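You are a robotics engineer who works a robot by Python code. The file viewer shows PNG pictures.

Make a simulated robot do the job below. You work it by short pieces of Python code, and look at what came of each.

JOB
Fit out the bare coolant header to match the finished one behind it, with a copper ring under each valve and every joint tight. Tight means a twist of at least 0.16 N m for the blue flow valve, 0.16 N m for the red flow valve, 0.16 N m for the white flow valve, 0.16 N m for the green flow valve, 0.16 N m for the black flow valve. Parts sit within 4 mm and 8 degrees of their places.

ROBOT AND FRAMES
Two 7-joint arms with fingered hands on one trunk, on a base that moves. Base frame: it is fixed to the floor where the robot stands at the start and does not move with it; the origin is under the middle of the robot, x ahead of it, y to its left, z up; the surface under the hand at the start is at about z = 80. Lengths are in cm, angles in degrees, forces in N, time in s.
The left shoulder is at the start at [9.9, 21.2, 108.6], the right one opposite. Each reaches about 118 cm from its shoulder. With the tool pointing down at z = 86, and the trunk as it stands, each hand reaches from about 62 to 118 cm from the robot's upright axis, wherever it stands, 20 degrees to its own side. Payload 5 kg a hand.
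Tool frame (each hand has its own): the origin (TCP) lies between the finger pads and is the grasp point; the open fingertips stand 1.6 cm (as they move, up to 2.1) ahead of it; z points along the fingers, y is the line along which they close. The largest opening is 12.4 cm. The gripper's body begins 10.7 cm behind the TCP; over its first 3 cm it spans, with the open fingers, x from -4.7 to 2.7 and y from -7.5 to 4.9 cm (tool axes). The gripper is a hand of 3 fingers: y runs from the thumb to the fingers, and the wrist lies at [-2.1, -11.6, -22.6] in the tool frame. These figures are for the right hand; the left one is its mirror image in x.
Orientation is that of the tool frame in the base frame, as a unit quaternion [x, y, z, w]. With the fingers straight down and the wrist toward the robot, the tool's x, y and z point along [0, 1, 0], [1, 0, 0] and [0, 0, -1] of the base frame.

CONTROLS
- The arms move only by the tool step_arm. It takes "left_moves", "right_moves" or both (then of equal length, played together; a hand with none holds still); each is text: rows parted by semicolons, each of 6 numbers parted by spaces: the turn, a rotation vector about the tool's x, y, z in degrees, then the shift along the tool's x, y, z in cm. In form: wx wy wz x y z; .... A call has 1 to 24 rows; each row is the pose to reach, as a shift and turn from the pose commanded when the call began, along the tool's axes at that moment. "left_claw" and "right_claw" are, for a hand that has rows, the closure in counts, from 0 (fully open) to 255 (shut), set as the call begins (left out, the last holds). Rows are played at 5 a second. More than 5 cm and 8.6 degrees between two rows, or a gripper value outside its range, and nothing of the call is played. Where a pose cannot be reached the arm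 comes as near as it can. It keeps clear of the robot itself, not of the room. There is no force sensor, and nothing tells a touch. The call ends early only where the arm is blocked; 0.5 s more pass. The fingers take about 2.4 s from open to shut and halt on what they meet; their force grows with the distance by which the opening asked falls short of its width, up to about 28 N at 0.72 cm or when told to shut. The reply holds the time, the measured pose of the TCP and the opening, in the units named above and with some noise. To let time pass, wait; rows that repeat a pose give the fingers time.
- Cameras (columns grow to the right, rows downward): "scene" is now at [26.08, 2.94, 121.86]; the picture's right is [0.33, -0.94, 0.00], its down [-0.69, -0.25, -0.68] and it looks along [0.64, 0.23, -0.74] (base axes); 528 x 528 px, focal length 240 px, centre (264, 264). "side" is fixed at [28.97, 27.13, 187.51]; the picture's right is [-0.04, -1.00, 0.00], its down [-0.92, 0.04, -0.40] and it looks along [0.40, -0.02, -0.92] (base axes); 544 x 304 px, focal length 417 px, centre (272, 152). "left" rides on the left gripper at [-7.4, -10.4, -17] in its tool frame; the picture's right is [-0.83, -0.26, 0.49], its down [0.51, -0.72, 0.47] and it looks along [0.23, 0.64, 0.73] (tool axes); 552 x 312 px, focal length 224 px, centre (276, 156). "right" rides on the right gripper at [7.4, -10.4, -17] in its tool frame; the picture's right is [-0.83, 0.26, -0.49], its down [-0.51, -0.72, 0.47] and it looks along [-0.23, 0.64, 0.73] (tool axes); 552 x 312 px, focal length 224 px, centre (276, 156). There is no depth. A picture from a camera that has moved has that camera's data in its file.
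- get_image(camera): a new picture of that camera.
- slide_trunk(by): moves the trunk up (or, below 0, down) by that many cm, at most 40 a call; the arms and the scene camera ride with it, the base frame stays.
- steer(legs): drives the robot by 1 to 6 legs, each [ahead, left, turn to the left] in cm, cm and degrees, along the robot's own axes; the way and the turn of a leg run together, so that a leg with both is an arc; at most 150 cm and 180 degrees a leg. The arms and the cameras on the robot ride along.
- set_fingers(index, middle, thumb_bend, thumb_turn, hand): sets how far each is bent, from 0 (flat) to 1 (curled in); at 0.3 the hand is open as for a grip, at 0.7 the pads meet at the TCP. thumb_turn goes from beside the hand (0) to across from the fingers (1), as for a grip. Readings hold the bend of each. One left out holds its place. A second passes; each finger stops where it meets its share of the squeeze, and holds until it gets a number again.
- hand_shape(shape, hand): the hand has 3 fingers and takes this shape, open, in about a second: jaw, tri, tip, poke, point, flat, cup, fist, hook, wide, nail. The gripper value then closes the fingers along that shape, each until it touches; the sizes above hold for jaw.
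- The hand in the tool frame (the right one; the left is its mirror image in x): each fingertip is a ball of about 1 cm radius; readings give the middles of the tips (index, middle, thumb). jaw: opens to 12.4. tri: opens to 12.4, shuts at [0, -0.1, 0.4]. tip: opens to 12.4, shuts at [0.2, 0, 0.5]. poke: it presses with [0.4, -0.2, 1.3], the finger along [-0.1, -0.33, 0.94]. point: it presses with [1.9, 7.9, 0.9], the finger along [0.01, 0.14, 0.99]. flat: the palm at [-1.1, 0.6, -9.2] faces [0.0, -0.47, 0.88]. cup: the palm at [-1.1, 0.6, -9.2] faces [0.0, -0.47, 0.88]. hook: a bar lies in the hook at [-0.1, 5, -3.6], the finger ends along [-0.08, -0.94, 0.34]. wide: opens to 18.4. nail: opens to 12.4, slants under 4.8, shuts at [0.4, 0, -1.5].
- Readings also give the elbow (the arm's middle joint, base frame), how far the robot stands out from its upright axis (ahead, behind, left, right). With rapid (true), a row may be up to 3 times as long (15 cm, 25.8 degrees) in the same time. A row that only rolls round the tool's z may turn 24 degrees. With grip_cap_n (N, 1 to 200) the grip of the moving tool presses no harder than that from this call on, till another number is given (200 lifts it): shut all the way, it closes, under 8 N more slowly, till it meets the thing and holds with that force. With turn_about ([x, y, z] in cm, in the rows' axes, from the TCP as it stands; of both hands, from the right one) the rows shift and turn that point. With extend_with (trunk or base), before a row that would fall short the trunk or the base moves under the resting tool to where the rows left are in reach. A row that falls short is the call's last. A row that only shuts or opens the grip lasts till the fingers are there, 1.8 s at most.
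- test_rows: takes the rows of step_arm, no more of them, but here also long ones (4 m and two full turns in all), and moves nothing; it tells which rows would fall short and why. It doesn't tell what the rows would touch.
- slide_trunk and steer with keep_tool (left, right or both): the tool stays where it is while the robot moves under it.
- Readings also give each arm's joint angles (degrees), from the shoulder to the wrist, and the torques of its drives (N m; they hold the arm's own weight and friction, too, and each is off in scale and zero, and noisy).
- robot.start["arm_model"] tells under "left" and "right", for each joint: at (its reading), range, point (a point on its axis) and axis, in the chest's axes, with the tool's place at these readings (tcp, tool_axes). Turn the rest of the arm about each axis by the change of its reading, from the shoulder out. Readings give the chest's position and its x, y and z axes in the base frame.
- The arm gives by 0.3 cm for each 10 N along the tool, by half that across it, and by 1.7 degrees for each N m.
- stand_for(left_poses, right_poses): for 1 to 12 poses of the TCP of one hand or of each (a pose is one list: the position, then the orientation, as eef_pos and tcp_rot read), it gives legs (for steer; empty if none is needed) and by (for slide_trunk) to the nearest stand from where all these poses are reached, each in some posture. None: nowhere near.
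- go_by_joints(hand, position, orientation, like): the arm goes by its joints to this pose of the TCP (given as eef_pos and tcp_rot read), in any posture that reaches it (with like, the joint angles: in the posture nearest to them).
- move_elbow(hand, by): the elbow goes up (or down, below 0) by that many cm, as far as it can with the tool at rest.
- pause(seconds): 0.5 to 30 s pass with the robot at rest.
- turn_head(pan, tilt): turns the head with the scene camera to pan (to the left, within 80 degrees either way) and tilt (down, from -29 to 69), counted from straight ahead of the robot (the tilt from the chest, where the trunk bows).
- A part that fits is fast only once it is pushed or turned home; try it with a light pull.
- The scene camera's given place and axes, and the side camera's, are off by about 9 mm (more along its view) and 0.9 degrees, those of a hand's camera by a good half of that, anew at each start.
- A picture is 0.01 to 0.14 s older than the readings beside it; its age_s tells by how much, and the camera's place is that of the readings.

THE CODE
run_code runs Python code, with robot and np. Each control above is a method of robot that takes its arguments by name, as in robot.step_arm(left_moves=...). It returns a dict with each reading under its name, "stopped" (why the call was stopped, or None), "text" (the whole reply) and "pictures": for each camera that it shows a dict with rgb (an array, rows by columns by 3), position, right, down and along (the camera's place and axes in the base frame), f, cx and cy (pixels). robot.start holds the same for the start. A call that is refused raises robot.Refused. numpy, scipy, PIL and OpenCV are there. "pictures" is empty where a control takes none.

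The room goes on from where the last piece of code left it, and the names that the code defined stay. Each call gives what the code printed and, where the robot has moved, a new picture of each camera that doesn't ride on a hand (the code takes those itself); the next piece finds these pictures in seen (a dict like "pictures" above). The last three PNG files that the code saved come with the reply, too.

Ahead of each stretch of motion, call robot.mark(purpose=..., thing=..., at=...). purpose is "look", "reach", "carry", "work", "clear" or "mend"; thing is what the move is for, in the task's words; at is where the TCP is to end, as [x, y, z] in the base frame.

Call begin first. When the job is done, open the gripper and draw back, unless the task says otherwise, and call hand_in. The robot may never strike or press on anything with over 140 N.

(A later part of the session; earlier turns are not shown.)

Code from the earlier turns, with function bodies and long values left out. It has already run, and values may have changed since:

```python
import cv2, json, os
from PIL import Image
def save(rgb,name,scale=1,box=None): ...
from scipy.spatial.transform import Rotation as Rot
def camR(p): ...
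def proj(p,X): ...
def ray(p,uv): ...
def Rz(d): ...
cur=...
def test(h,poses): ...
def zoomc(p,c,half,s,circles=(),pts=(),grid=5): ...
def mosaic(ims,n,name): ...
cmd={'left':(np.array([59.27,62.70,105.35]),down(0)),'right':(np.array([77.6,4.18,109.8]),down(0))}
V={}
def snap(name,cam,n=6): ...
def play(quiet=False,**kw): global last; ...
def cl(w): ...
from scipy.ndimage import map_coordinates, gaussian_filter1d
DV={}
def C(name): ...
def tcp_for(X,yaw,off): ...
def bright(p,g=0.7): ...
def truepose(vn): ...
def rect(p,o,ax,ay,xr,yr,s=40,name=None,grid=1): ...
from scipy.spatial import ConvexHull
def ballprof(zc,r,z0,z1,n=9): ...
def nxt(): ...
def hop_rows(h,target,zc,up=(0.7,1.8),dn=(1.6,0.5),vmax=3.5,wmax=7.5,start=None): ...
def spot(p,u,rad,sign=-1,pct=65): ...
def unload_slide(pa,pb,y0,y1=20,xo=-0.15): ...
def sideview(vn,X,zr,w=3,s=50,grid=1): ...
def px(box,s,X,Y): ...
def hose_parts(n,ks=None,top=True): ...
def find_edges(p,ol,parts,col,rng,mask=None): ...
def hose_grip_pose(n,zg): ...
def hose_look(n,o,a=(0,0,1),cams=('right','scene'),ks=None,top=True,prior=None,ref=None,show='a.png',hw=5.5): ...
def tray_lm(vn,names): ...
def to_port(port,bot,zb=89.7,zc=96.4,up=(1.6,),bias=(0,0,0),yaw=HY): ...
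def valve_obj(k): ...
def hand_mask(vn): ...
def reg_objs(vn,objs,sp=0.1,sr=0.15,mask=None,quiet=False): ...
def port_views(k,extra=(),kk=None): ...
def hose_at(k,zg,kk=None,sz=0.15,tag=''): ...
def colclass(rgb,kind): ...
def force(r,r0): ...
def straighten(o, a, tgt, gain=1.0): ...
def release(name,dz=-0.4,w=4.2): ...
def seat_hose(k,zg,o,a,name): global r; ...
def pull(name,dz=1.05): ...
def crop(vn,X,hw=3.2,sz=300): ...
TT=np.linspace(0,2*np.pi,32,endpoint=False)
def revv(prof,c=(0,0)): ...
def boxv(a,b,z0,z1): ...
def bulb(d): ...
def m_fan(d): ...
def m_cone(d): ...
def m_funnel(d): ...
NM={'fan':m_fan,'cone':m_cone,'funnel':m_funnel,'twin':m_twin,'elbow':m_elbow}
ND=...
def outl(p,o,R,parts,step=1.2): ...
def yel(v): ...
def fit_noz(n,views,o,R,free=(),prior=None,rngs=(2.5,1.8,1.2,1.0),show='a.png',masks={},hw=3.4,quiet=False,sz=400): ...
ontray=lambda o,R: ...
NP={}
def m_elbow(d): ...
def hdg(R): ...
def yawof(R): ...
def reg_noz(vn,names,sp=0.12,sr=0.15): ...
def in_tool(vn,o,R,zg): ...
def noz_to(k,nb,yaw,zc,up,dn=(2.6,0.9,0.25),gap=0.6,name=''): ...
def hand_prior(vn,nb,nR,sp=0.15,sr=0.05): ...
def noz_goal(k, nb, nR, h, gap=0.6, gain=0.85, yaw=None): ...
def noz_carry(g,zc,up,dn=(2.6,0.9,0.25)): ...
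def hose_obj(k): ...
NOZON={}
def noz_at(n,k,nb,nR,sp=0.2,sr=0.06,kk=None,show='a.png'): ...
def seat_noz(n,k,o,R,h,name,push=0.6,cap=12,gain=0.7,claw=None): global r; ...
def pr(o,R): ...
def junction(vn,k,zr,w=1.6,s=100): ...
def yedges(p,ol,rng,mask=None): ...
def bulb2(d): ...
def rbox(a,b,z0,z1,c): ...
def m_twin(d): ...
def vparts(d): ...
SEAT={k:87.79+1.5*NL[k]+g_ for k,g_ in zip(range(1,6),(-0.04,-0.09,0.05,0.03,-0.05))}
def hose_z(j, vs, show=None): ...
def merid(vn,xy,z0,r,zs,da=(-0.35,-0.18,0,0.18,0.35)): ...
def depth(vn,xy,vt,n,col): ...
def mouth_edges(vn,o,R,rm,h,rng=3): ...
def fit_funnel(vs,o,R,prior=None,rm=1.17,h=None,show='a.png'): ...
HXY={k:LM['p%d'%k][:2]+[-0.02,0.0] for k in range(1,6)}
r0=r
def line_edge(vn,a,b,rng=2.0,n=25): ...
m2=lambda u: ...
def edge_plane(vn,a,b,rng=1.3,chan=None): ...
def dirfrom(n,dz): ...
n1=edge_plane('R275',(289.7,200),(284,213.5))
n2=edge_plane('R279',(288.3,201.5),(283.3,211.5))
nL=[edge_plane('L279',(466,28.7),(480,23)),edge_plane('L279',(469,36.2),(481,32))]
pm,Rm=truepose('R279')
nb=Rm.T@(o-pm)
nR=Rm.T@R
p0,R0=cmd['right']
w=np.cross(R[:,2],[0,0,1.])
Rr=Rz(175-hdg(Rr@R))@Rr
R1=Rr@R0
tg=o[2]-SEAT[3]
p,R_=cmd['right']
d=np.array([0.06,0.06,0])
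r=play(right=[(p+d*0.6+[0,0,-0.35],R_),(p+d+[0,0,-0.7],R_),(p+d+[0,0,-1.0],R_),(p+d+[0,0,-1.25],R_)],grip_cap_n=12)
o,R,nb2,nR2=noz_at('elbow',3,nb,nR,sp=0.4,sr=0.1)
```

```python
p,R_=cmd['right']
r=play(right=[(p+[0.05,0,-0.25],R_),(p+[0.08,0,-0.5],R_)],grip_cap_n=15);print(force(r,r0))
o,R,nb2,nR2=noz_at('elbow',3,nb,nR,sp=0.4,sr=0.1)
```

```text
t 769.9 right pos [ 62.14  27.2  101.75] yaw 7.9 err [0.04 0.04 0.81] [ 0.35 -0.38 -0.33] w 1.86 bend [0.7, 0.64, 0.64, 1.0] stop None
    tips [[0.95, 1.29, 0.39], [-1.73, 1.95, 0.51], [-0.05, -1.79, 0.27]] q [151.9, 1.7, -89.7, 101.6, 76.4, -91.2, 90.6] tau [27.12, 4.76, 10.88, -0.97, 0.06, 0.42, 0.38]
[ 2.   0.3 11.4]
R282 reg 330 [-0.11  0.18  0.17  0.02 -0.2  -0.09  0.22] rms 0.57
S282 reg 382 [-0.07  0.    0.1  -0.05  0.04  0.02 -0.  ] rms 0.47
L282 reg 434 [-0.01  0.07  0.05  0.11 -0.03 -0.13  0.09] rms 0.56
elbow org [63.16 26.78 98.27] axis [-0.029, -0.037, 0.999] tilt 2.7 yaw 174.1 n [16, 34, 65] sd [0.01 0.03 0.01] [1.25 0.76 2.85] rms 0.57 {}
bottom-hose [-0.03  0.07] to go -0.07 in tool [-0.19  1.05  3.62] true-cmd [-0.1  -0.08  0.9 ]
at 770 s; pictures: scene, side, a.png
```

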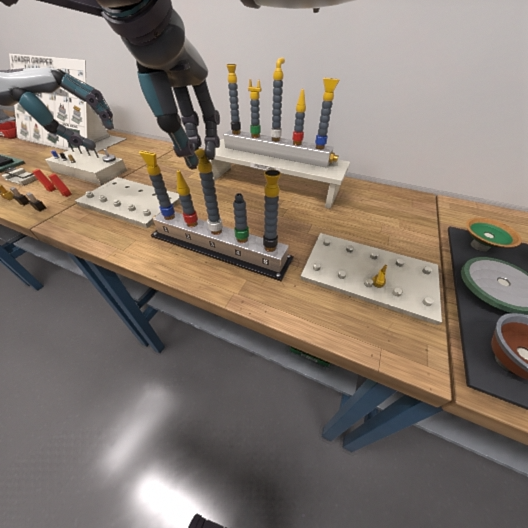

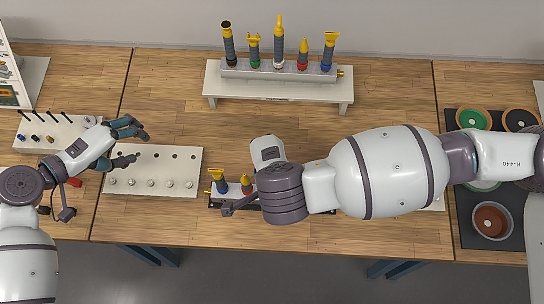

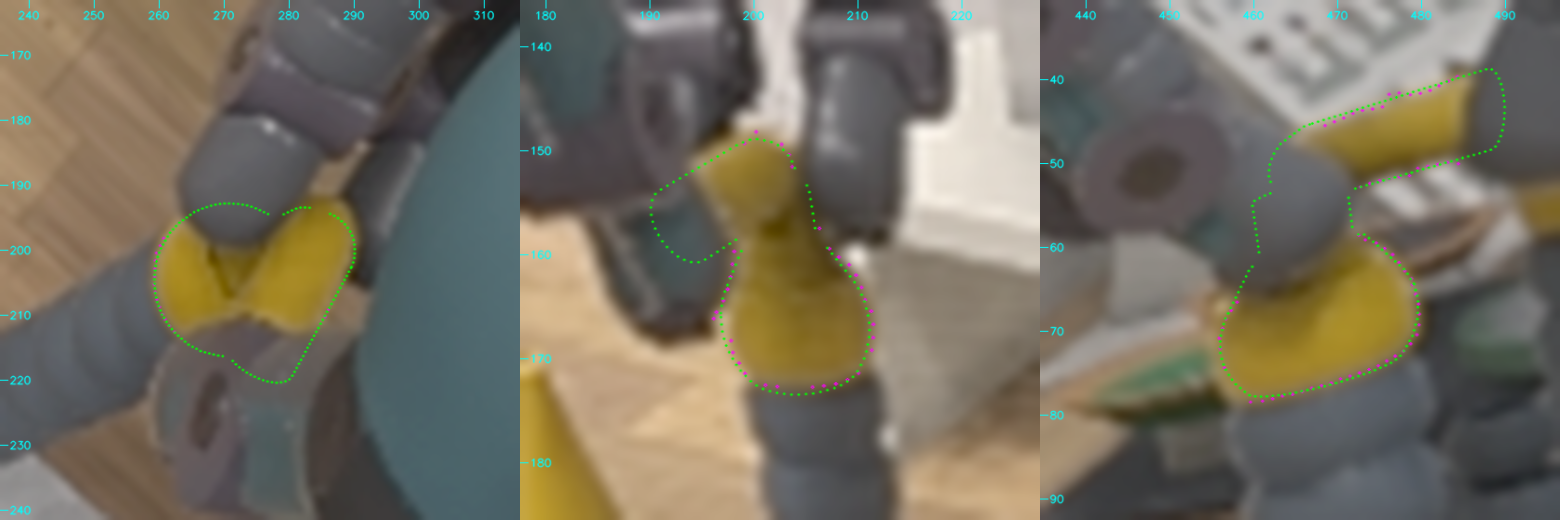

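```python
p,R_=cmd['right']
r=play(right=[(p+[0,0,-0.35],R_)]);print(force(r,r0))
o,R,nb2,nR2=noz_at('elbow',3,nb,nR,sp=0.4,sr=0.1,show='b.png')
if o[2]>98.2:
    r=pull('elbow nozzle',1.6)
    o,R,nb2,nR2=noz_at('elbow',3,nb,nR,sp=0.4,sr=0.1)
```

```text
t 770.6 right pos [ 62.    27.01 101.63] yaw 7.9 err [-0.1  -0.15  1.04] [ 0.2  -0.55 -0.33] w 1.83 bend [0.71, 0.64, 0.64, 1.0] stop None
    tips [[0.98, 0.97, 0.23], [-1.64, 1.9, 0.42], [0.02, -1.84, 0.19]] q [152.1, 1.6, -90.3, 101.7, 76.5, -90.6, 91.0] tau [24.15, 4.1, 8.45, -0.36, 0.27, 0.79, 0.3]
[ 3.2  1.9 16.9]
R283 reg 332 [ 0.    0.02  0.1   0.06 -0.17 -0.16  0.23] rms 0.51
S283 reg 376 [-0.06  0.01  0.09 -0.07  0.04  0.04 -0.  ] rms 0.45
L283 reg 436 [ 0.01  0.05  0.07  0.12 -0.07 -0.16  0.09] rms 0.59
elbow org [63.16 26.78 98.24] axis [-0.034, -0.037, 0.999] tilt 2.9 yaw 173.4 n [15, 41, 62] sd [0.01 0.03 0.01] [1.25 0.78 2.69] rms 0.61 {}
bottom-hose [-0.03  0.08] to go -0.10 in tool [-0.21  1.06  3.57] true-cmd [-0.13 -0.06  1.17]
t 771.4 right pos [ 61.91  27.09 101.95] yaw 8.0 err [-0.19 -0.07 -0.24] [ 0.15  0.26 -0.28] w 1.57 bend [0.71, 0.63, 0.65, 1.0] stop None
    tips [[0.98, 0.97, 0.23], [-1.66, 2.03, 0.58], [0.14, -1.69, 0.33]] q [152.2, 1.8, -89.6, 101.3, 77.4, -91.1, 90.3] tau [36.91, 10.7, 18.68, -6.09, -1.69, 0.32, 0.31]
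[ 0.2 -0.1 -6. ]
R284 reg 315 [-0.01 -0.04  0.21 -0.   -0.24 -0.07  0.23] rms 0.53
S284 reg 392 [-0.05  0.03  0.09 -0.07  0.04  0.03 -0.01] rms 0.47
L284 reg 430 [-0.05  0.   -0.04  0.16 -0.02 -0.09  0.09] rms 0.58
elbow org [63.14 26.8  98.36] axis [0.035, -0.033, 0.999] tilt 2.8 yaw 174.8 n [19, 40, 59] sd [0.01 0.02 0.01] [0.99 0.74 2.34] rms 0.60 {}
bottom-hose [-0.05  0.09] to go 0.02 in tool [-0.15  1.05  3.8 ] true-cmd [-0.09 -0.09 -0.06]
at 771 s; pictures: scene, side, b.png, a.png
```

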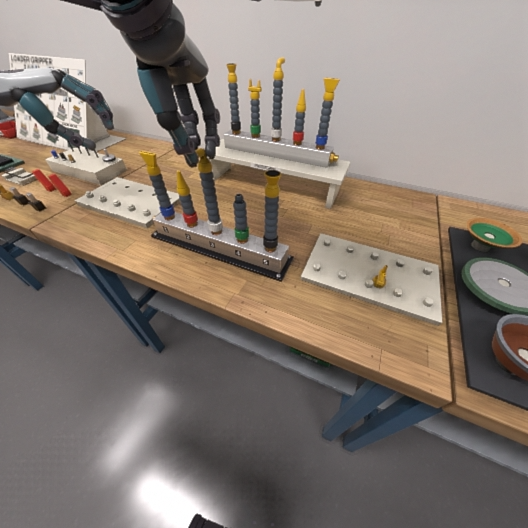

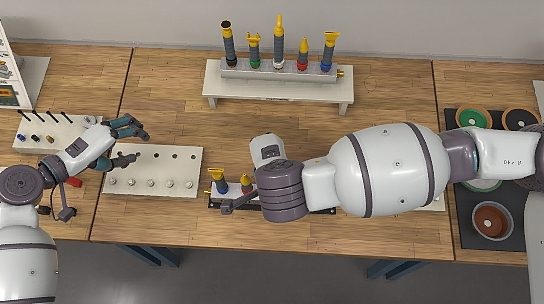

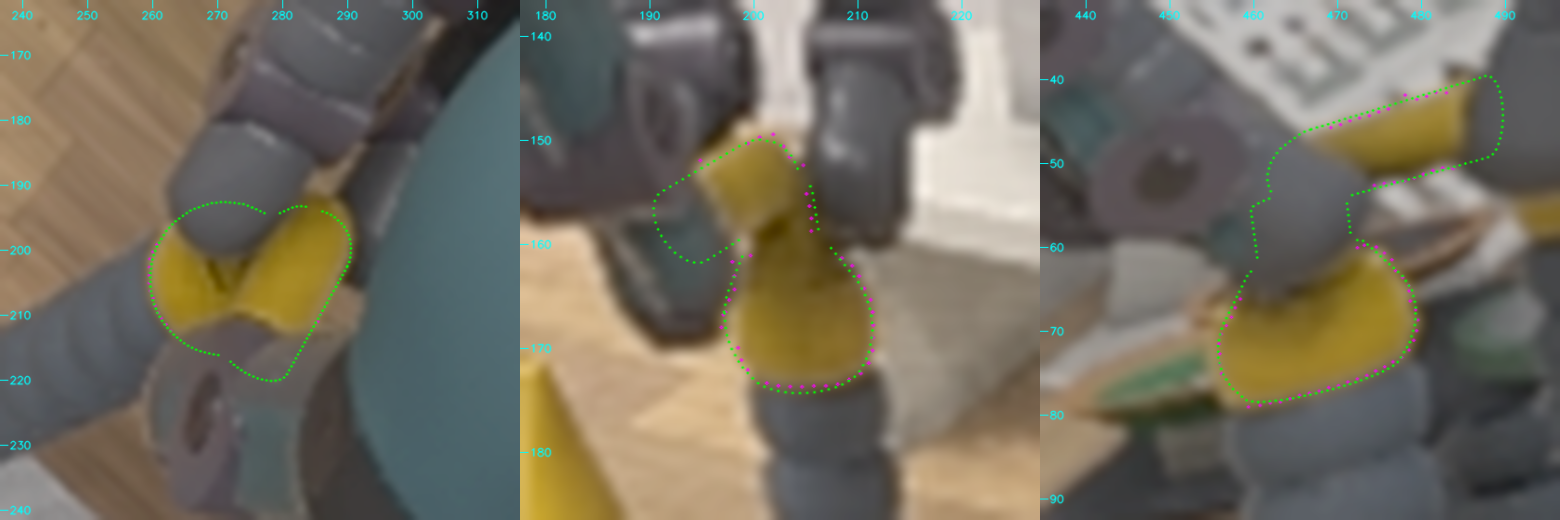

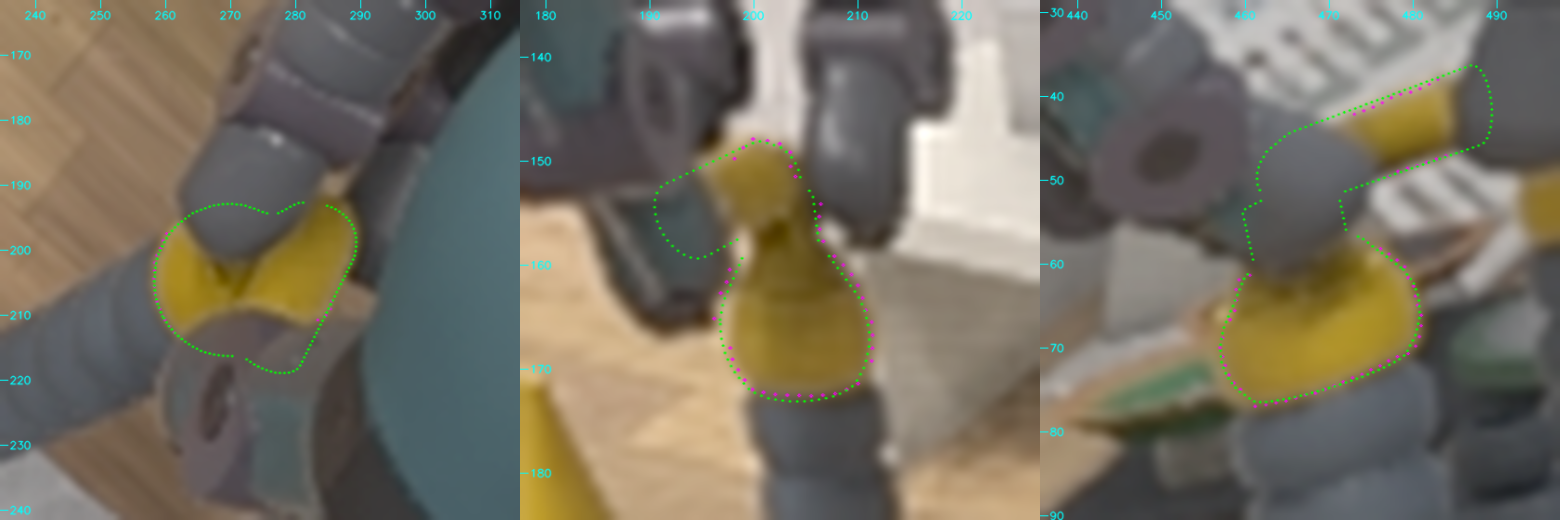

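```python
p,R_=cmd['right']
robot.mark(purpose='work',thing='elbow nozzle on the 7-link hose',at=np.round(p+[0,0,-0.4],1).tolist())
r=play(right=[(p+[0,0,-0.8],R_),(p+[0,0,-1.45],R_)]);print(force(r,r0))
o,R,nb2,nR2=noz_at('elbow',3,nb,nR,sp=0.4,sr=0.1,show=None)
p,R_=cmd['right'];robot.mark(purpose='clear',thing='elbow nozzle',at=np.round(p+[0,0,4],1).tolist())
r=play(right=[(p+[0,0,0.85],R_)]*4,right_claw=cl(3.9),grip_cap_n=14)
o,R,nb2,nR2=noz_at('elbow',3,nb,nR,sp=0.8,sr=0.2)
```

```text
t 772.1 right pos [ 61.99  27.07 101.77] yaw 8.0 err [-0.11 -0.09  1.03] [ 0.05 -0.72 -0.25] w 1.58 bend [0.71, 0.63, 0.65, 1.0] stop None
    tips [[0.89, 0.89, 0.21], [-1.6, 2.02, 0.51], [0.01, -1.78, 0.26]] q [151.9, 1.6, -89.9, 101.5, 76.4, -91.1, 90.5] tau [24.98, 2.84, 8.14, -1.23, 0.48, 1.2, 0.31]
[ 4.5  1.6 17.5]
R285 reg 320 [-0.14 -0.06  0.17  0.05 -0.18 -0.18  0.24] rms 0.55
S285 reg 388 [-0.04 -0.    0.1  -0.09  0.03  0.06 -0.01] rms 0.45
L285 reg 431 [ 0.11  0.11  0.    0.11 -0.02 -0.08  0.11] rms 0.58
elbow org [63.14 26.81 98.29] axis [0.003, -0.067, 0.998] tilt 3.8 yaw 168.4 n [20, 40, 56] sd [0.01 0.02 0.02] [1.14 0.72 2.45] rms 0.54 {}
bottom-hose [-0.05  0.1 ] to go -0.05 in tool [-0.07  1.03  3.67] true-cmd [-0.11 -0.15  1.18]
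t 773.4 right pos [ 62.2   27.15 101.6 ] yaw 8.3 err [ 0.1  -0.01  0.01] [0.07 0.19 0.04] w 3.87 bend [0.58, 0.57, 0.57, 1.0] stop None
    tips [[0.9, 2.78, 0.45], [-1.53, 2.97, 0.56], [0.04, -3.2, 0.28]] q [151.6, 1.8, -89.7, 101.4, 76.6, -91.0, 90.0] tau [33.39, 8.7, 17.62, -3.3, -0.91, 0.02, 0.08]
R286 reg 316 [ 0.03  0.    0.09 -0.04 -0.22 -0.09  0.22] rms 0.49
S286 reg 388 [-0.07  0.02  0.1  -0.07  0.03  0.04 -0.01] rms 0.47
L286 reg 428 [-0.03  0.04 -0.05  0.1  -0.04  0.    0.06] rms 0.56
elbow org [63.26 26.87 98.19] axis [0.01, -0.125, 0.992] tilt 7.2 yaw 176.9 n [13, 53, 90] sd [0.02 0.03 0.01] [1.13 0.5  2.  ] rms 0.60 {}
bottom-hose [0.07 0.17] to go -0.15 in tool [-0.16  1.    3.51] true-cmd [ 0.07 -0.    0.08]
at 773 s; pictures: scene, side, a.png
```

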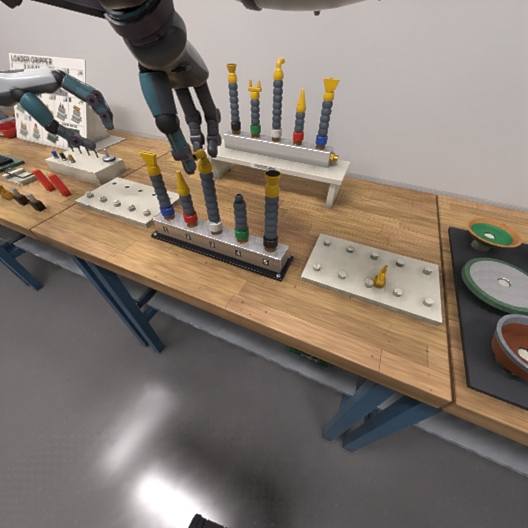

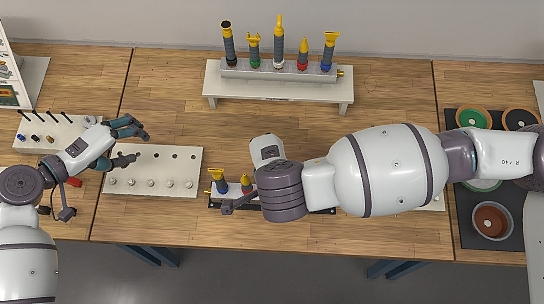

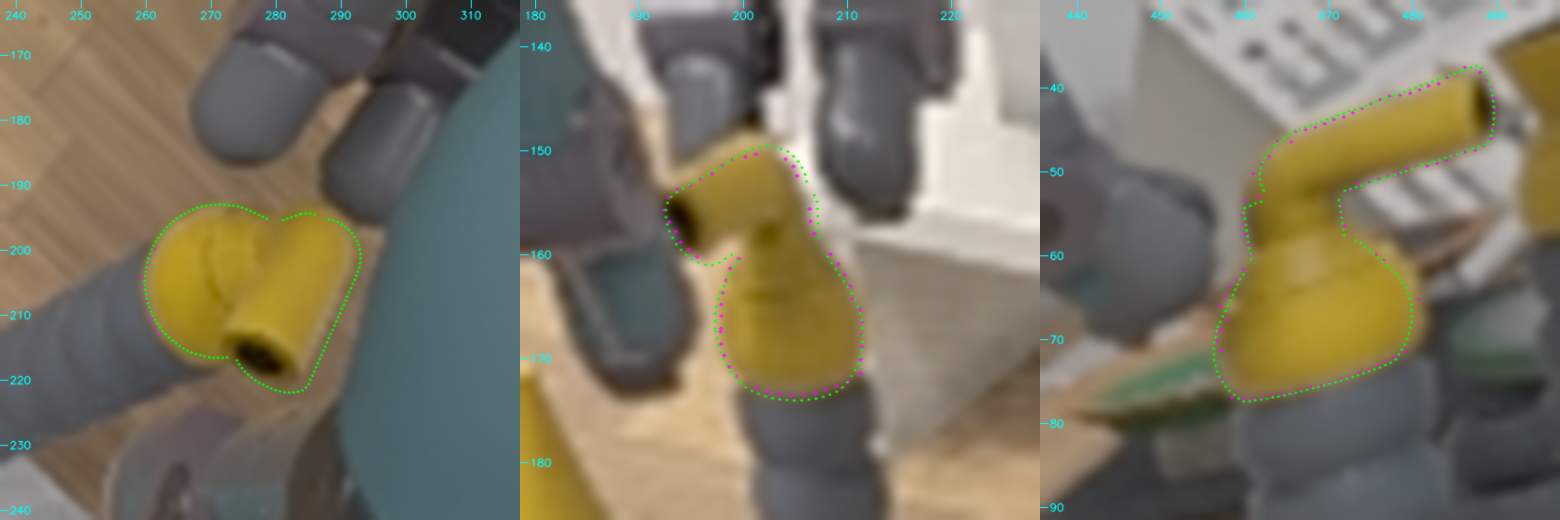

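```python
def ringv(c,t,r):
    n=np.array([t[2],0,-t[0]]);return np.array([c+r*(np.cos(a)*n+np.sin(a)*np.array([0,1.,0])) for a in TT[::2]])
def m_elbow(d):
    k=d['k'];zc=d['z']-k;rs=[ringv(np.array([0,0,1.9]),np.array([0,0,1.]),d['r0'])]
    for a in np.radians([0,30,60,90]): rs.append(ringv(np.array([k-k*np.cos(a),0,zc+k*np.sin(a)]),np.array([np.sin(a),0,np.cos(a)]),d['r']))
    rs.append(ringv(np.array([d['L'],0,d['z']+d['dz']]),np.array([1.,0,0]),d['r1']))
    return [revv(ballprof(d['bz'],d['br'],0,1.5,7)+[(d['nz'],d['nr'])]),np.vstack(rs[:2]),np.vstack(rs[1:5]),np.vstack(rs[4:])]
def outl(p,o,R,parts,step=1.2):
    H=[]
    for P in parts:
        u=proj(p,o+P@R.T);hv=ConvexHull(u).vertices;H.append((u[hv],hv))
    out=[]
    for k,(u,hv) in enumerate(H):
        nx=np.roll(np.arange(len(u)),-1);seg=np.linalg.norm(u[nx]-u,axis=1)+1e-9;cum=np.r_[0,np.cumsum(seg)]
        for s in np.arange(0,cum[-1],step):
            i=np.searchsorted(cum,s,'right')-1;f=(s-cum[i])/seg[i];q=u[i]*(1-f)+u[nx[i]]*f;tg=(u[nx[i]]-u[i])/seg[i];nr=np.array([tg[1],-tg[0]])
            if any(k2!=k and max(cv2.pointPolygonTest(u2.astype(np.float32),tuple(map(float,q+e*nr)),True) for e in(0.25,1.0))>0 for k2,(u2,_) in enumerate(H)): continue
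            out.append((k,hv[i],hv[nx[i]],f,q,nr))
    return out
NM['elbow']=m_elbow;ND['elbow'].update(k=0.65,r0=0.58,r1=0.55,L=2.25,z=3.35,dz=0.0,nz=2.15,nr=0.62)
tv=['R226','R240','R247','R231','L135','R2','R264','R275']
oe,Re,d=fit_noz('elbow',tv,*NP['elbow'],free=('r','r0','r1','z','k','L','dz','br','nz','nr'),prior=lambda o,R:np.r_[(o[2]-81.1)/0.02,R[:2,2]/0.002],show='b.png',rngs=(2,1.5,1.0,1.0));ND['elbow']=d
bore=lambda o,R:o+R@np.array([ND['elbow']['L'],0,ND['elbow']['z']+ND['elbow']['dz']])
for v in['R275','R264','S226']: u=proj(C(v),bore(oe,Re));print(v,u,spot(C(v),u,2.5,-1)-u)
vs=['R286','S286','L286']
ub={v:spot(C(v),proj(C(v),bore(o,R)),2.5 if v[0]!='S' else 2.0,-1) for v in vs};print(ub)
pr=lambda o,R:np.concatenate([(proj(C(v),bore(o,R))-ub[v])/(0.2 if v[0]=='R' else 0.4) for v in vs])
o,R,_=fit_noz('elbow',vs,np.r_[HXY[3],98.3],Rz(175),prior=pr,show='a.png',sz=520,hw=4,rngs=(2,1.5,1.0,1.0));print(pr(o,R))
```

```text
elbow org [ 61.55 -11.39  81.09] axis [-0.0, -0.001, 1.0] tilt 0.1 yaw 175.0 n [90, 108, 103, 93, 78, 62, 88, 79] sd [0.01 0.01 0.01] [0.11 0.11 0.28] rms 0.59 {'r': 0.57, 'r0': 0.53, 'r1': 0.58, 'z': 3.33, 'k': 0.48, 'L': 2.34, 'dz': 0.04, 'br': 1.23, 'nz': 2.13, 'nr': 0.7}
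R275 [277.6  214.78] [-0.4   0.23]
R264 [219.16 228.17] [-0.87  0.64]
S226 [402.92 292.08] [-0.06  0.55]
{'R286': array([277.6 , 216.95]), 'S286': array([194.13, 156.61]), 'L286': array([488.45,  42.58])}
elbow org [63.19 26.79 98.19] axis [0.021, -0.061, 0.998] tilt 3.7 yaw 175.5 n [75, 55, 108] sd [0.01 0.02 0.01] [0.46 0.25 0.64] rms 0.71 {}
[ 1.37 -1.08  0.79  1.43 -1.34 -0.95]
at 773 s; pictures: b.png, a.png
```

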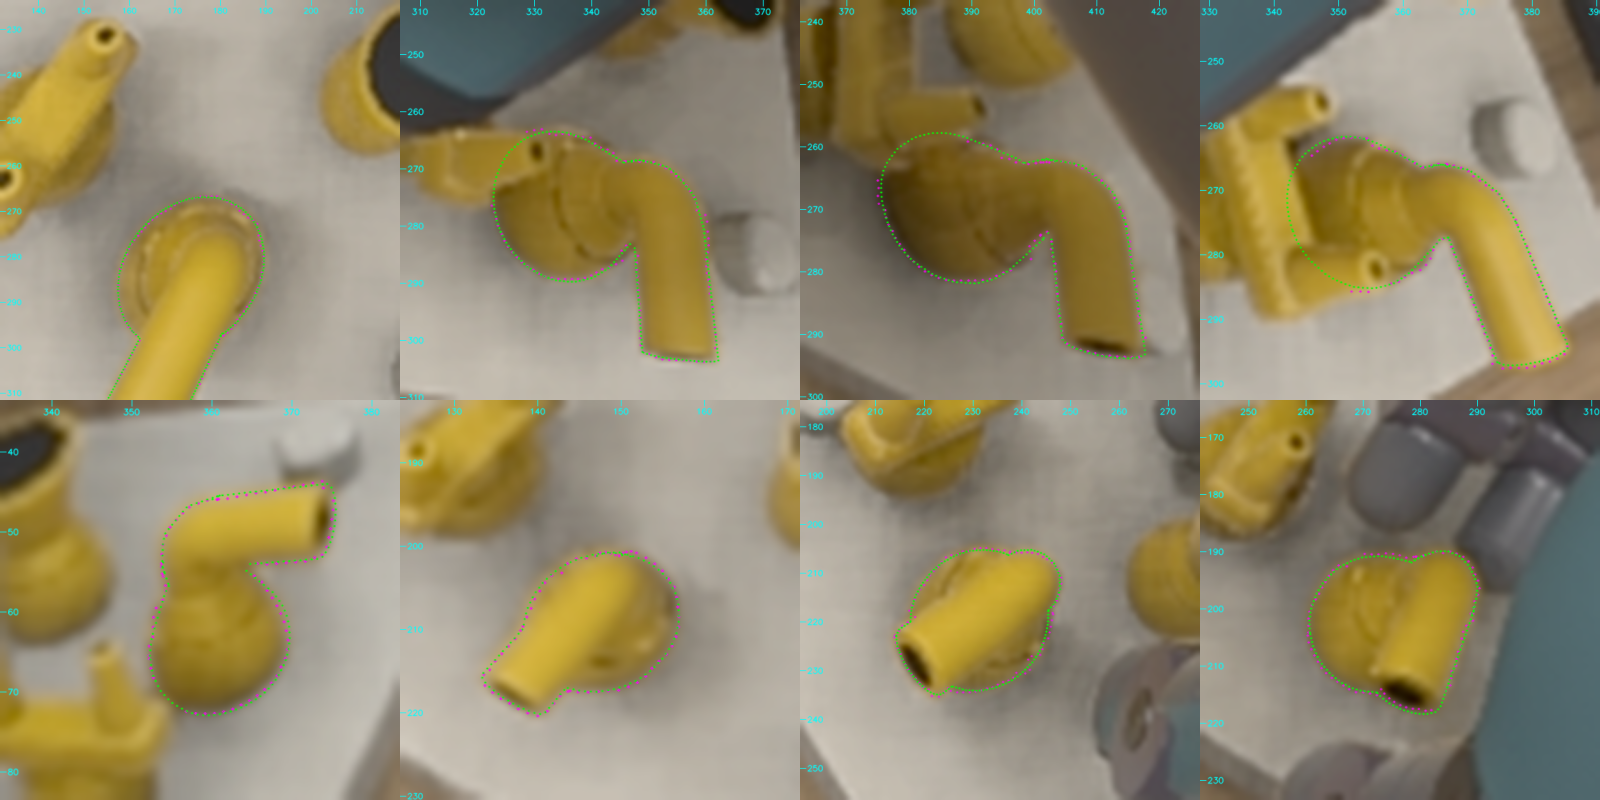

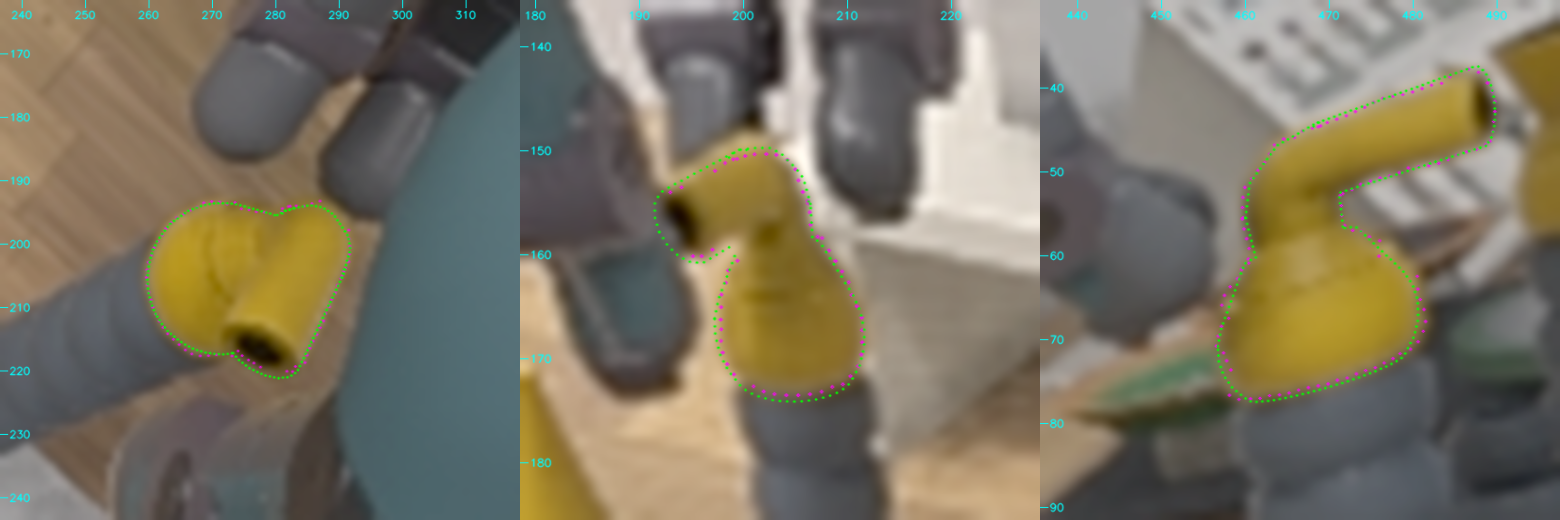

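```python
NOZON[3]=('elbow',o,R)
ims=[]
for kk in(286,254,263):
    pm,Rm=truepose('R%d'%kk);tips=np.array(V['R%d'%kk]['r']['right_fingertips']);print(tips)
    for v,i in(('L',0),('L',2),('S',1)):
        c=pm+Rm@tips[i];p=bright(C(v+str(kk)),0.6);d=(c-p['position'])*[1,1,0];d/=np.linalg.norm(d)
        ims.append(rect(p,c,np.array([d[1],-d[0],0]),[0,0,-1],(-2.5,2.5),(-2.5,2.5),s=80,grid=0.5))
mosaic(ims,3,'a.png')
```

```text
[[ 0.9   2.78  0.45]
 [-1.53  2.97  0.56]
 [ 0.04 -3.2   0.28]]
[[ 0.83  2.62  0.47]
 [-1.6   2.72  0.53]
 [ 0.02 -2.75  0.28]]
[[ 0.81  1.62  0.45]
 [-1.59  1.72  0.33]
 [-0.04 -1.99  0.24]]
at 773 s; pictures: a.png
```

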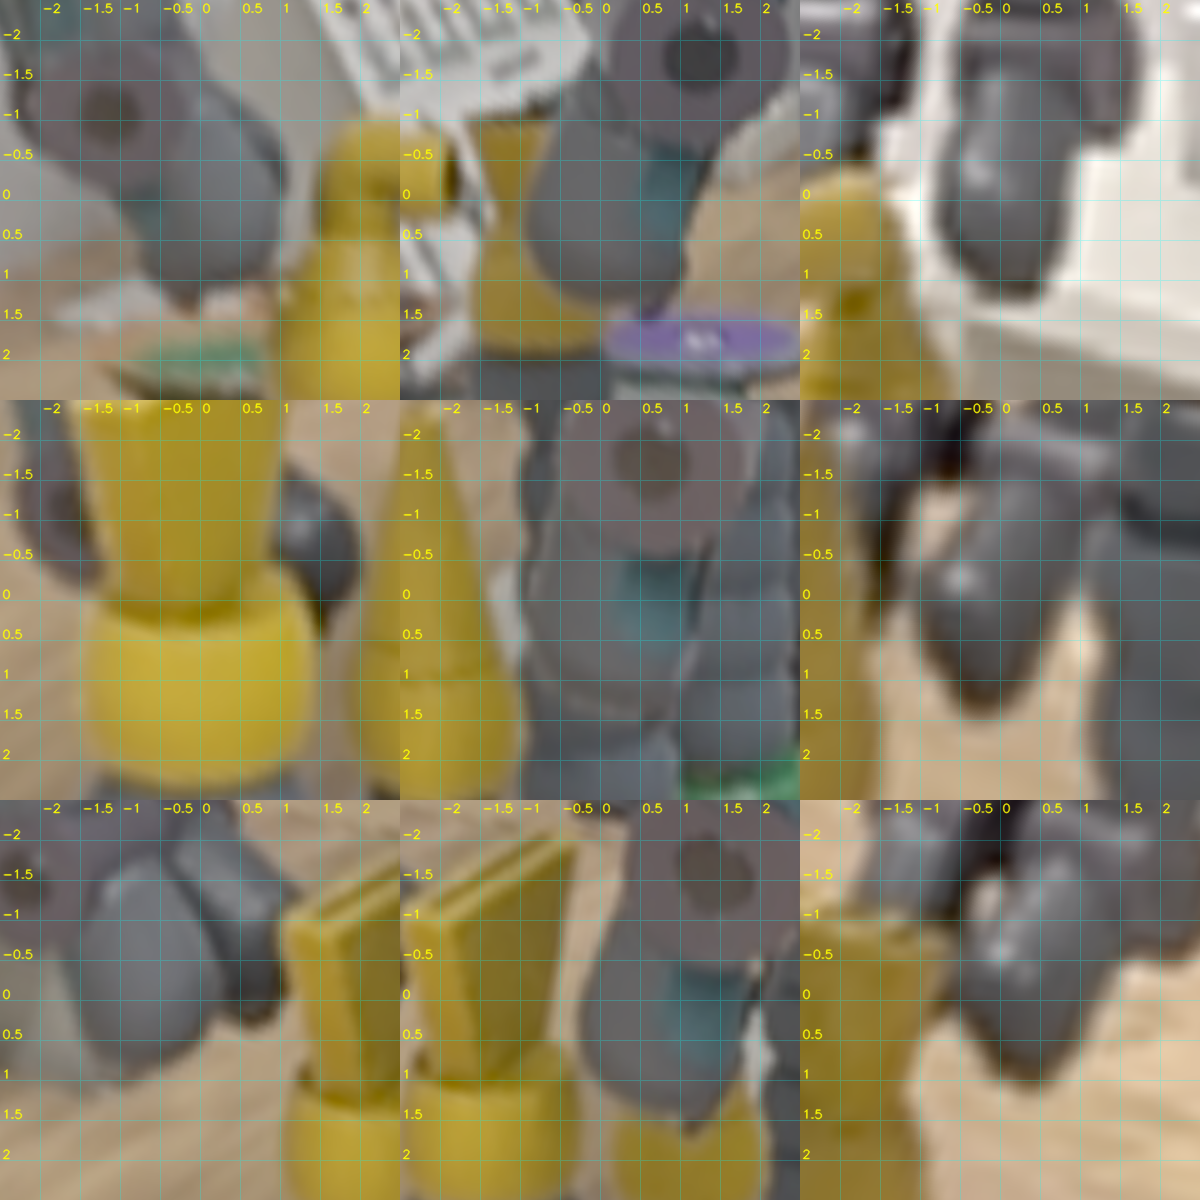

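```python
o,R,_=fit_noz('twin',['R264','R275','R226','R236','R231'],*NP['twin'],prior=lambda o,R:np.r_[(o[2]-81.05)/0.03,R[:2,2]/0.005],show=None,rngs=(1.5,1.0));NP['twin']=(o,R)
g=tcp_for(np.r_[o[:2],81.05+2.5],hdg(R)+90,[-0.33,-0.2,0.48]);print(g[0],yawof(g[1]))
rows=hop_rows('right',g,105.0,up=(1.0,2.8),dn=(7.5,4.2,1.8,0.5),vmax=4.2)
cur['right']=cmd['right'];tx=test('right',rows);print(len(rows),tx);assert tx.startswith('every')
print(np.array([np.r_[q[0],yawof(q[1])] for q in rows]))
```

```text
twin org [62.89 -7.94 81.03] axis [0.006, -0.004, 1.0] tilt 0.4 yaw -7.7 n [101, 87, 118, 111, 57] sd [0.01 0.01 0.01] [0.14 0.16 0.17] rms 0.66 {}
[62.59 -7.7  84.03] 82.25480165471613
18 every row is in reach
right fingertips at the last pose, as now bent (base frame): [[62.0, -4.8, 83.5], [64.5, -4.9, 83.5], [62.1, -10.9, 83.7]]
[[ 62.1   27.16 102.59   8.24]
 [ 62.1   27.16 104.39   8.24]
 [ 62.14  24.65 105.    12.53]
 [ 62.2   20.5  105.    19.14]
 [ 62.25  16.35 105.    25.75]
 [ 62.31  12.19 105.    32.36]
 [ 62.37   8.04 105.    38.96]
 [ 62.43   3.88 105.    45.57]
 [ 62.49  -0.27 105.    52.19]
 [ 62.55  -4.42 105.    58.8 ]
 [ 62.58  -6.84 102.07  65.41]
 [ 62.59  -7.47  97.96  72.01]
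 [ 62.59  -7.67  93.81  78.62]
 [ 62.59  -7.7   91.53  82.25]
 [ 62.59  -7.7   88.23  82.25]
 [ 62.59  -7.7   85.83  82.25]
 [ 62.59  -7.7   84.53  82.25]
 [ 62.59  -7.7   84.03  82.25]]
at 773 s; pictures: scene, side
```

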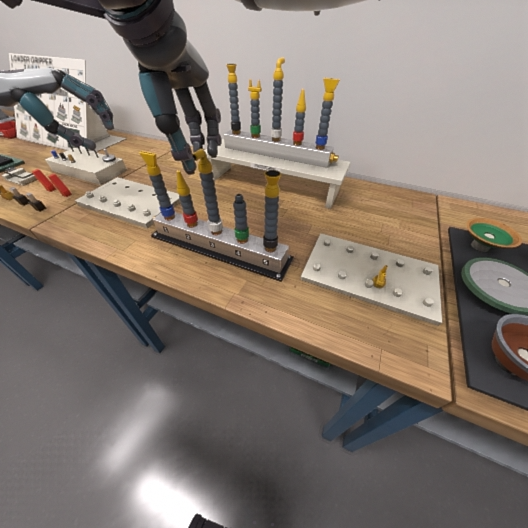

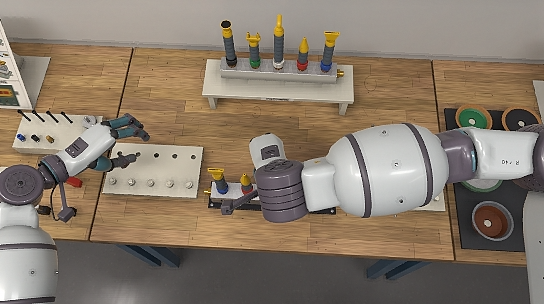

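```python
robot.mark(purpose='reach',thing='twin nozzle',at=np.round(g[0],1).tolist())
r=play(right=rows,right_claw=cl(2.9))
k=nxt();vn='R%d'%k;snap(vn,'right',12);snap('S%d'%k,'scene',16);snap('L%d'%k,'left',16);snap('D%d'%k,'side',12);KT=k
save(bright(C(vn))['rgb'],'b.png',2)
reg_objs(vn,[valve_obj(j) for j in range(3,6)]+[hose_obj(5)]);reg_objs('S%d'%k,[valve_obj(j) for j in range(1,6)]+[hose_obj(j) for j in range(4,5)])
o,R,_=fit_noz('twin',[vn],*NP['twin'],prior=lambda o,R:np.r_[(o[2]-81.04)/0.04,R[:2,2]/0.01,(hdg(R)+7.7)/1],masks={vn:hand_mask(vn)},show='c.png')
in_tool(vn,o,R,2.5);_=in_tool(vn,*NP['twin'],2.5)
```

```text
t 777.5 right pos [62.48 -7.77 84.21] yaw 82.2 err [-0.11 -0.07  0.18] [-0.11  0.12 -0.05] w 2.9 bend [0.6, 0.61, 0.6, 1.0] stop None
    tips [[0.8, 2.36, 0.5], [-1.6, 2.32, 0.46], [0.05, -2.47, 0.26]] q [121.3, 54.0, -80.8, 119.6, 100.5, -60.0, -19.6] tau [31.37, 2.57, 17.51, 2.6, 0.4, 0.88, 0.26]
R287 reg 114 [-0.11  0.    0.01 -0.08  0.03  0.12  0.33] rms 0.45
S287 reg 170 [ 0.01  0.05  0.03 -0.08 -0.01  0.04 -0.06] rms 0.47
twin org [62.95 -8.2  81.04] axis [0.004, 0.006, 1.0] tilt 0.4 yaw -8.1 n [41] sd [0.03 0.03 0.04] [0.48 0.42 0.67] rms 0.56 {}
grip point in tool [-0.46 -0.55  0.73] axis [-0.    0.01 -1.  ] hdg-yaw -90.4 true-cmd [-0.01  0.12  0.24]
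grip point in tool [-0.37 -0.33  0.74] axis [-0.01 -0.   -1.  ] hdg-yaw -90.0 true-cmd [-0.01  0.12  0.24]
at 777 s; pictures: scene, side, b.png, c.png
```

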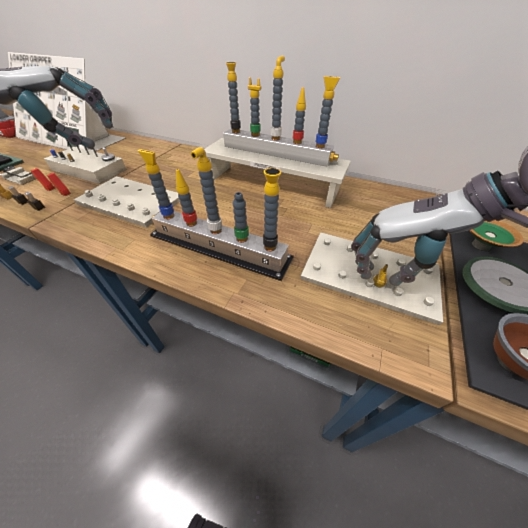

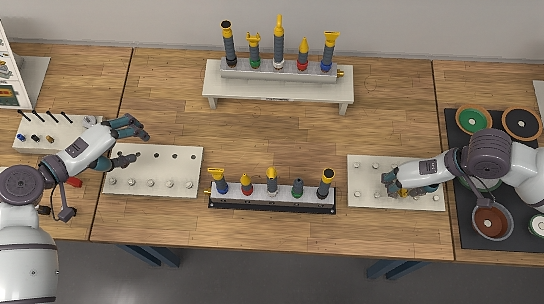

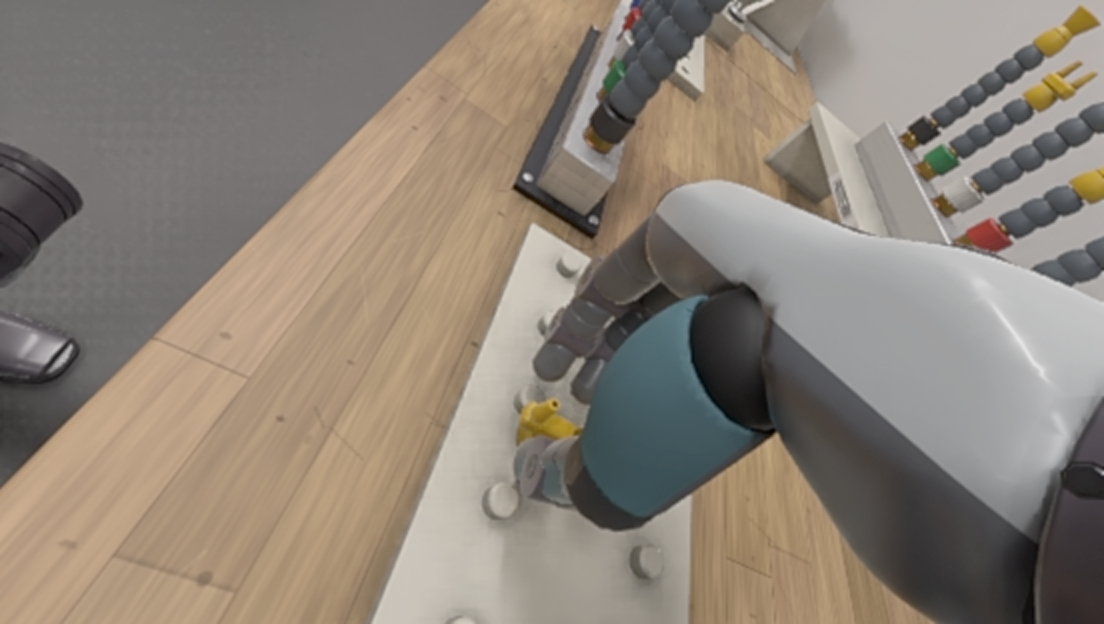

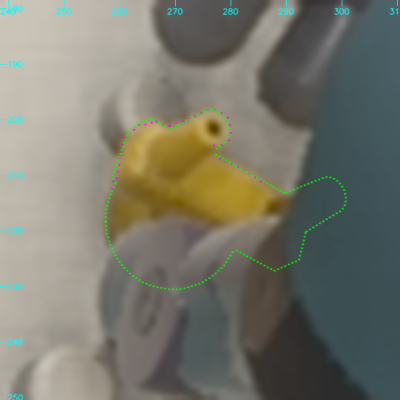

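```python
reg_noz(vn,['twin']);pm,Rm=truepose(vn);_=in_tool(vn,*NP['twin'],2.5)
sv='S%d'%k;reg_noz(sv,['twin']);p=C(sv);tips=pm+np.array(r['right_fingertips'])@Rm.T;print(tips)
cs=[(*proj(p,t),0.95*240/((t-p['position'])@camR(p)[:,2])) for t in tips]
im=zoomc(bright(p,0.6),proj(p,[62.9,-7.9,84.5]),24,22,circles=cs,pts=[q[4] for q in outl(p,*NP['twin'],m_twin(ND['twin']),0.8)],grid=10)
Image.fromarray(im).save('a.png')
```

```text
R287 reg 40 [-0.18  0.21  0.04  0.03  0.01  0.01] rms 0.57
grip point in tool [-0.47 -0.52  0.77] axis [-0.01 -0.   -1.  ] hdg-yaw -89.9 true-cmd [-0.08  0.32  0.27]
S287 reg 49 [-0.02  0.01  0.02  0.03 -0.01  0.02] rms 0.61
[[62.05 -4.93 83.8 ]
 [64.42 -5.29 83.84]
 [62.13 -9.81 84.03]]
at 777 s; pictures: a.png
```

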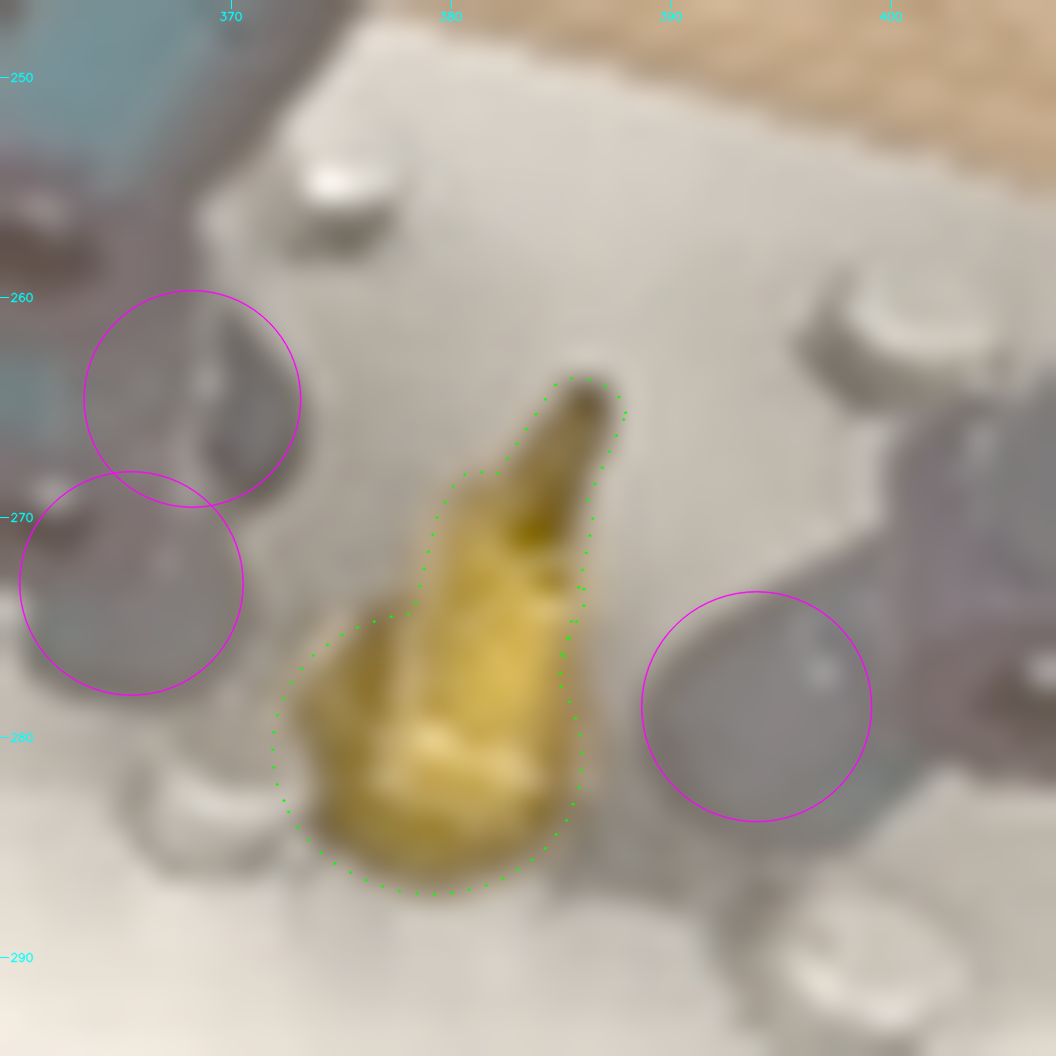

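```python
p,R_=cmd['right'];p1=p+R_@np.array([-0.12,-0.3,0])+[0,0,-0.35]
r=play(right=[(p1,R_)]*4,right_claw=cl(0.0),grip_cap_n=8)
k=nxt();vn='R%d'%k;snap(vn,'right',12);sv='S%d'%k;snap(sv,'scene',14)
reg_objs(vn,[valve_obj(j) for j in range(3,6)]+[hose_obj(5)]);reg_objs(sv,[valve_obj(j) for j in range(1,6)]+[hose_obj(j) for j in range(4,5)])
DV[vn]=DV['R%d'%KT].copy()
o,R,_=fit_noz('twin',[vn,sv],*NP['twin'],prior=lambda o,R:np.r_[(o[2]-81.05)/0.1,R[:2,2]/0.05],masks={vn:hand_mask(vn)},show='c.png',sz=600)
nb,nR=in_tool(vn,o,R,2.4)
```

```text
t 778.7 right pos [62.66 -7.98 83.94] yaw 82.2 err [-0.01  0.03  0.26] [-0.11  0.01 -0.05] w 1.11 bend [0.65, 0.68, 0.66, 1.0] stop None
    tips [[0.83, 1.68, 0.43], [-1.6, 1.09, 0.64], [0.09, -1.67, 0.34]] q [121.0, 54.4, -80.8, 119.4, 100.5, -60.0, -20.2] tau [29.26, 3.21, 16.93, 1.67, 0.36, 0.89, 0.2]
R288 reg 112 [-0.1  -0.03 -0.02 -0.07  0.03  0.05  0.31] rms 0.48
S288 reg 175 [ 0.01  0.07  0.03 -0.09 -0.02  0.04 -0.07] rms 0.47
twin org [62.86 -8.12 81.08] axis [-0.012, -0.003, 1.0] tilt 0.7 yaw -14.0 n [26, 34] sd [0.03 0.05 0.04] [1.06 0.67 1.22] rms 0.56 {}
grip point in tool [-0.29 -0.37  0.54] axis [ 0.01 -0.   -1.  ] hdg-yaw -96.1 true-cmd [-0.08  0.29  0.34]
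at 779 s; pictures: scene, side, c.png
```

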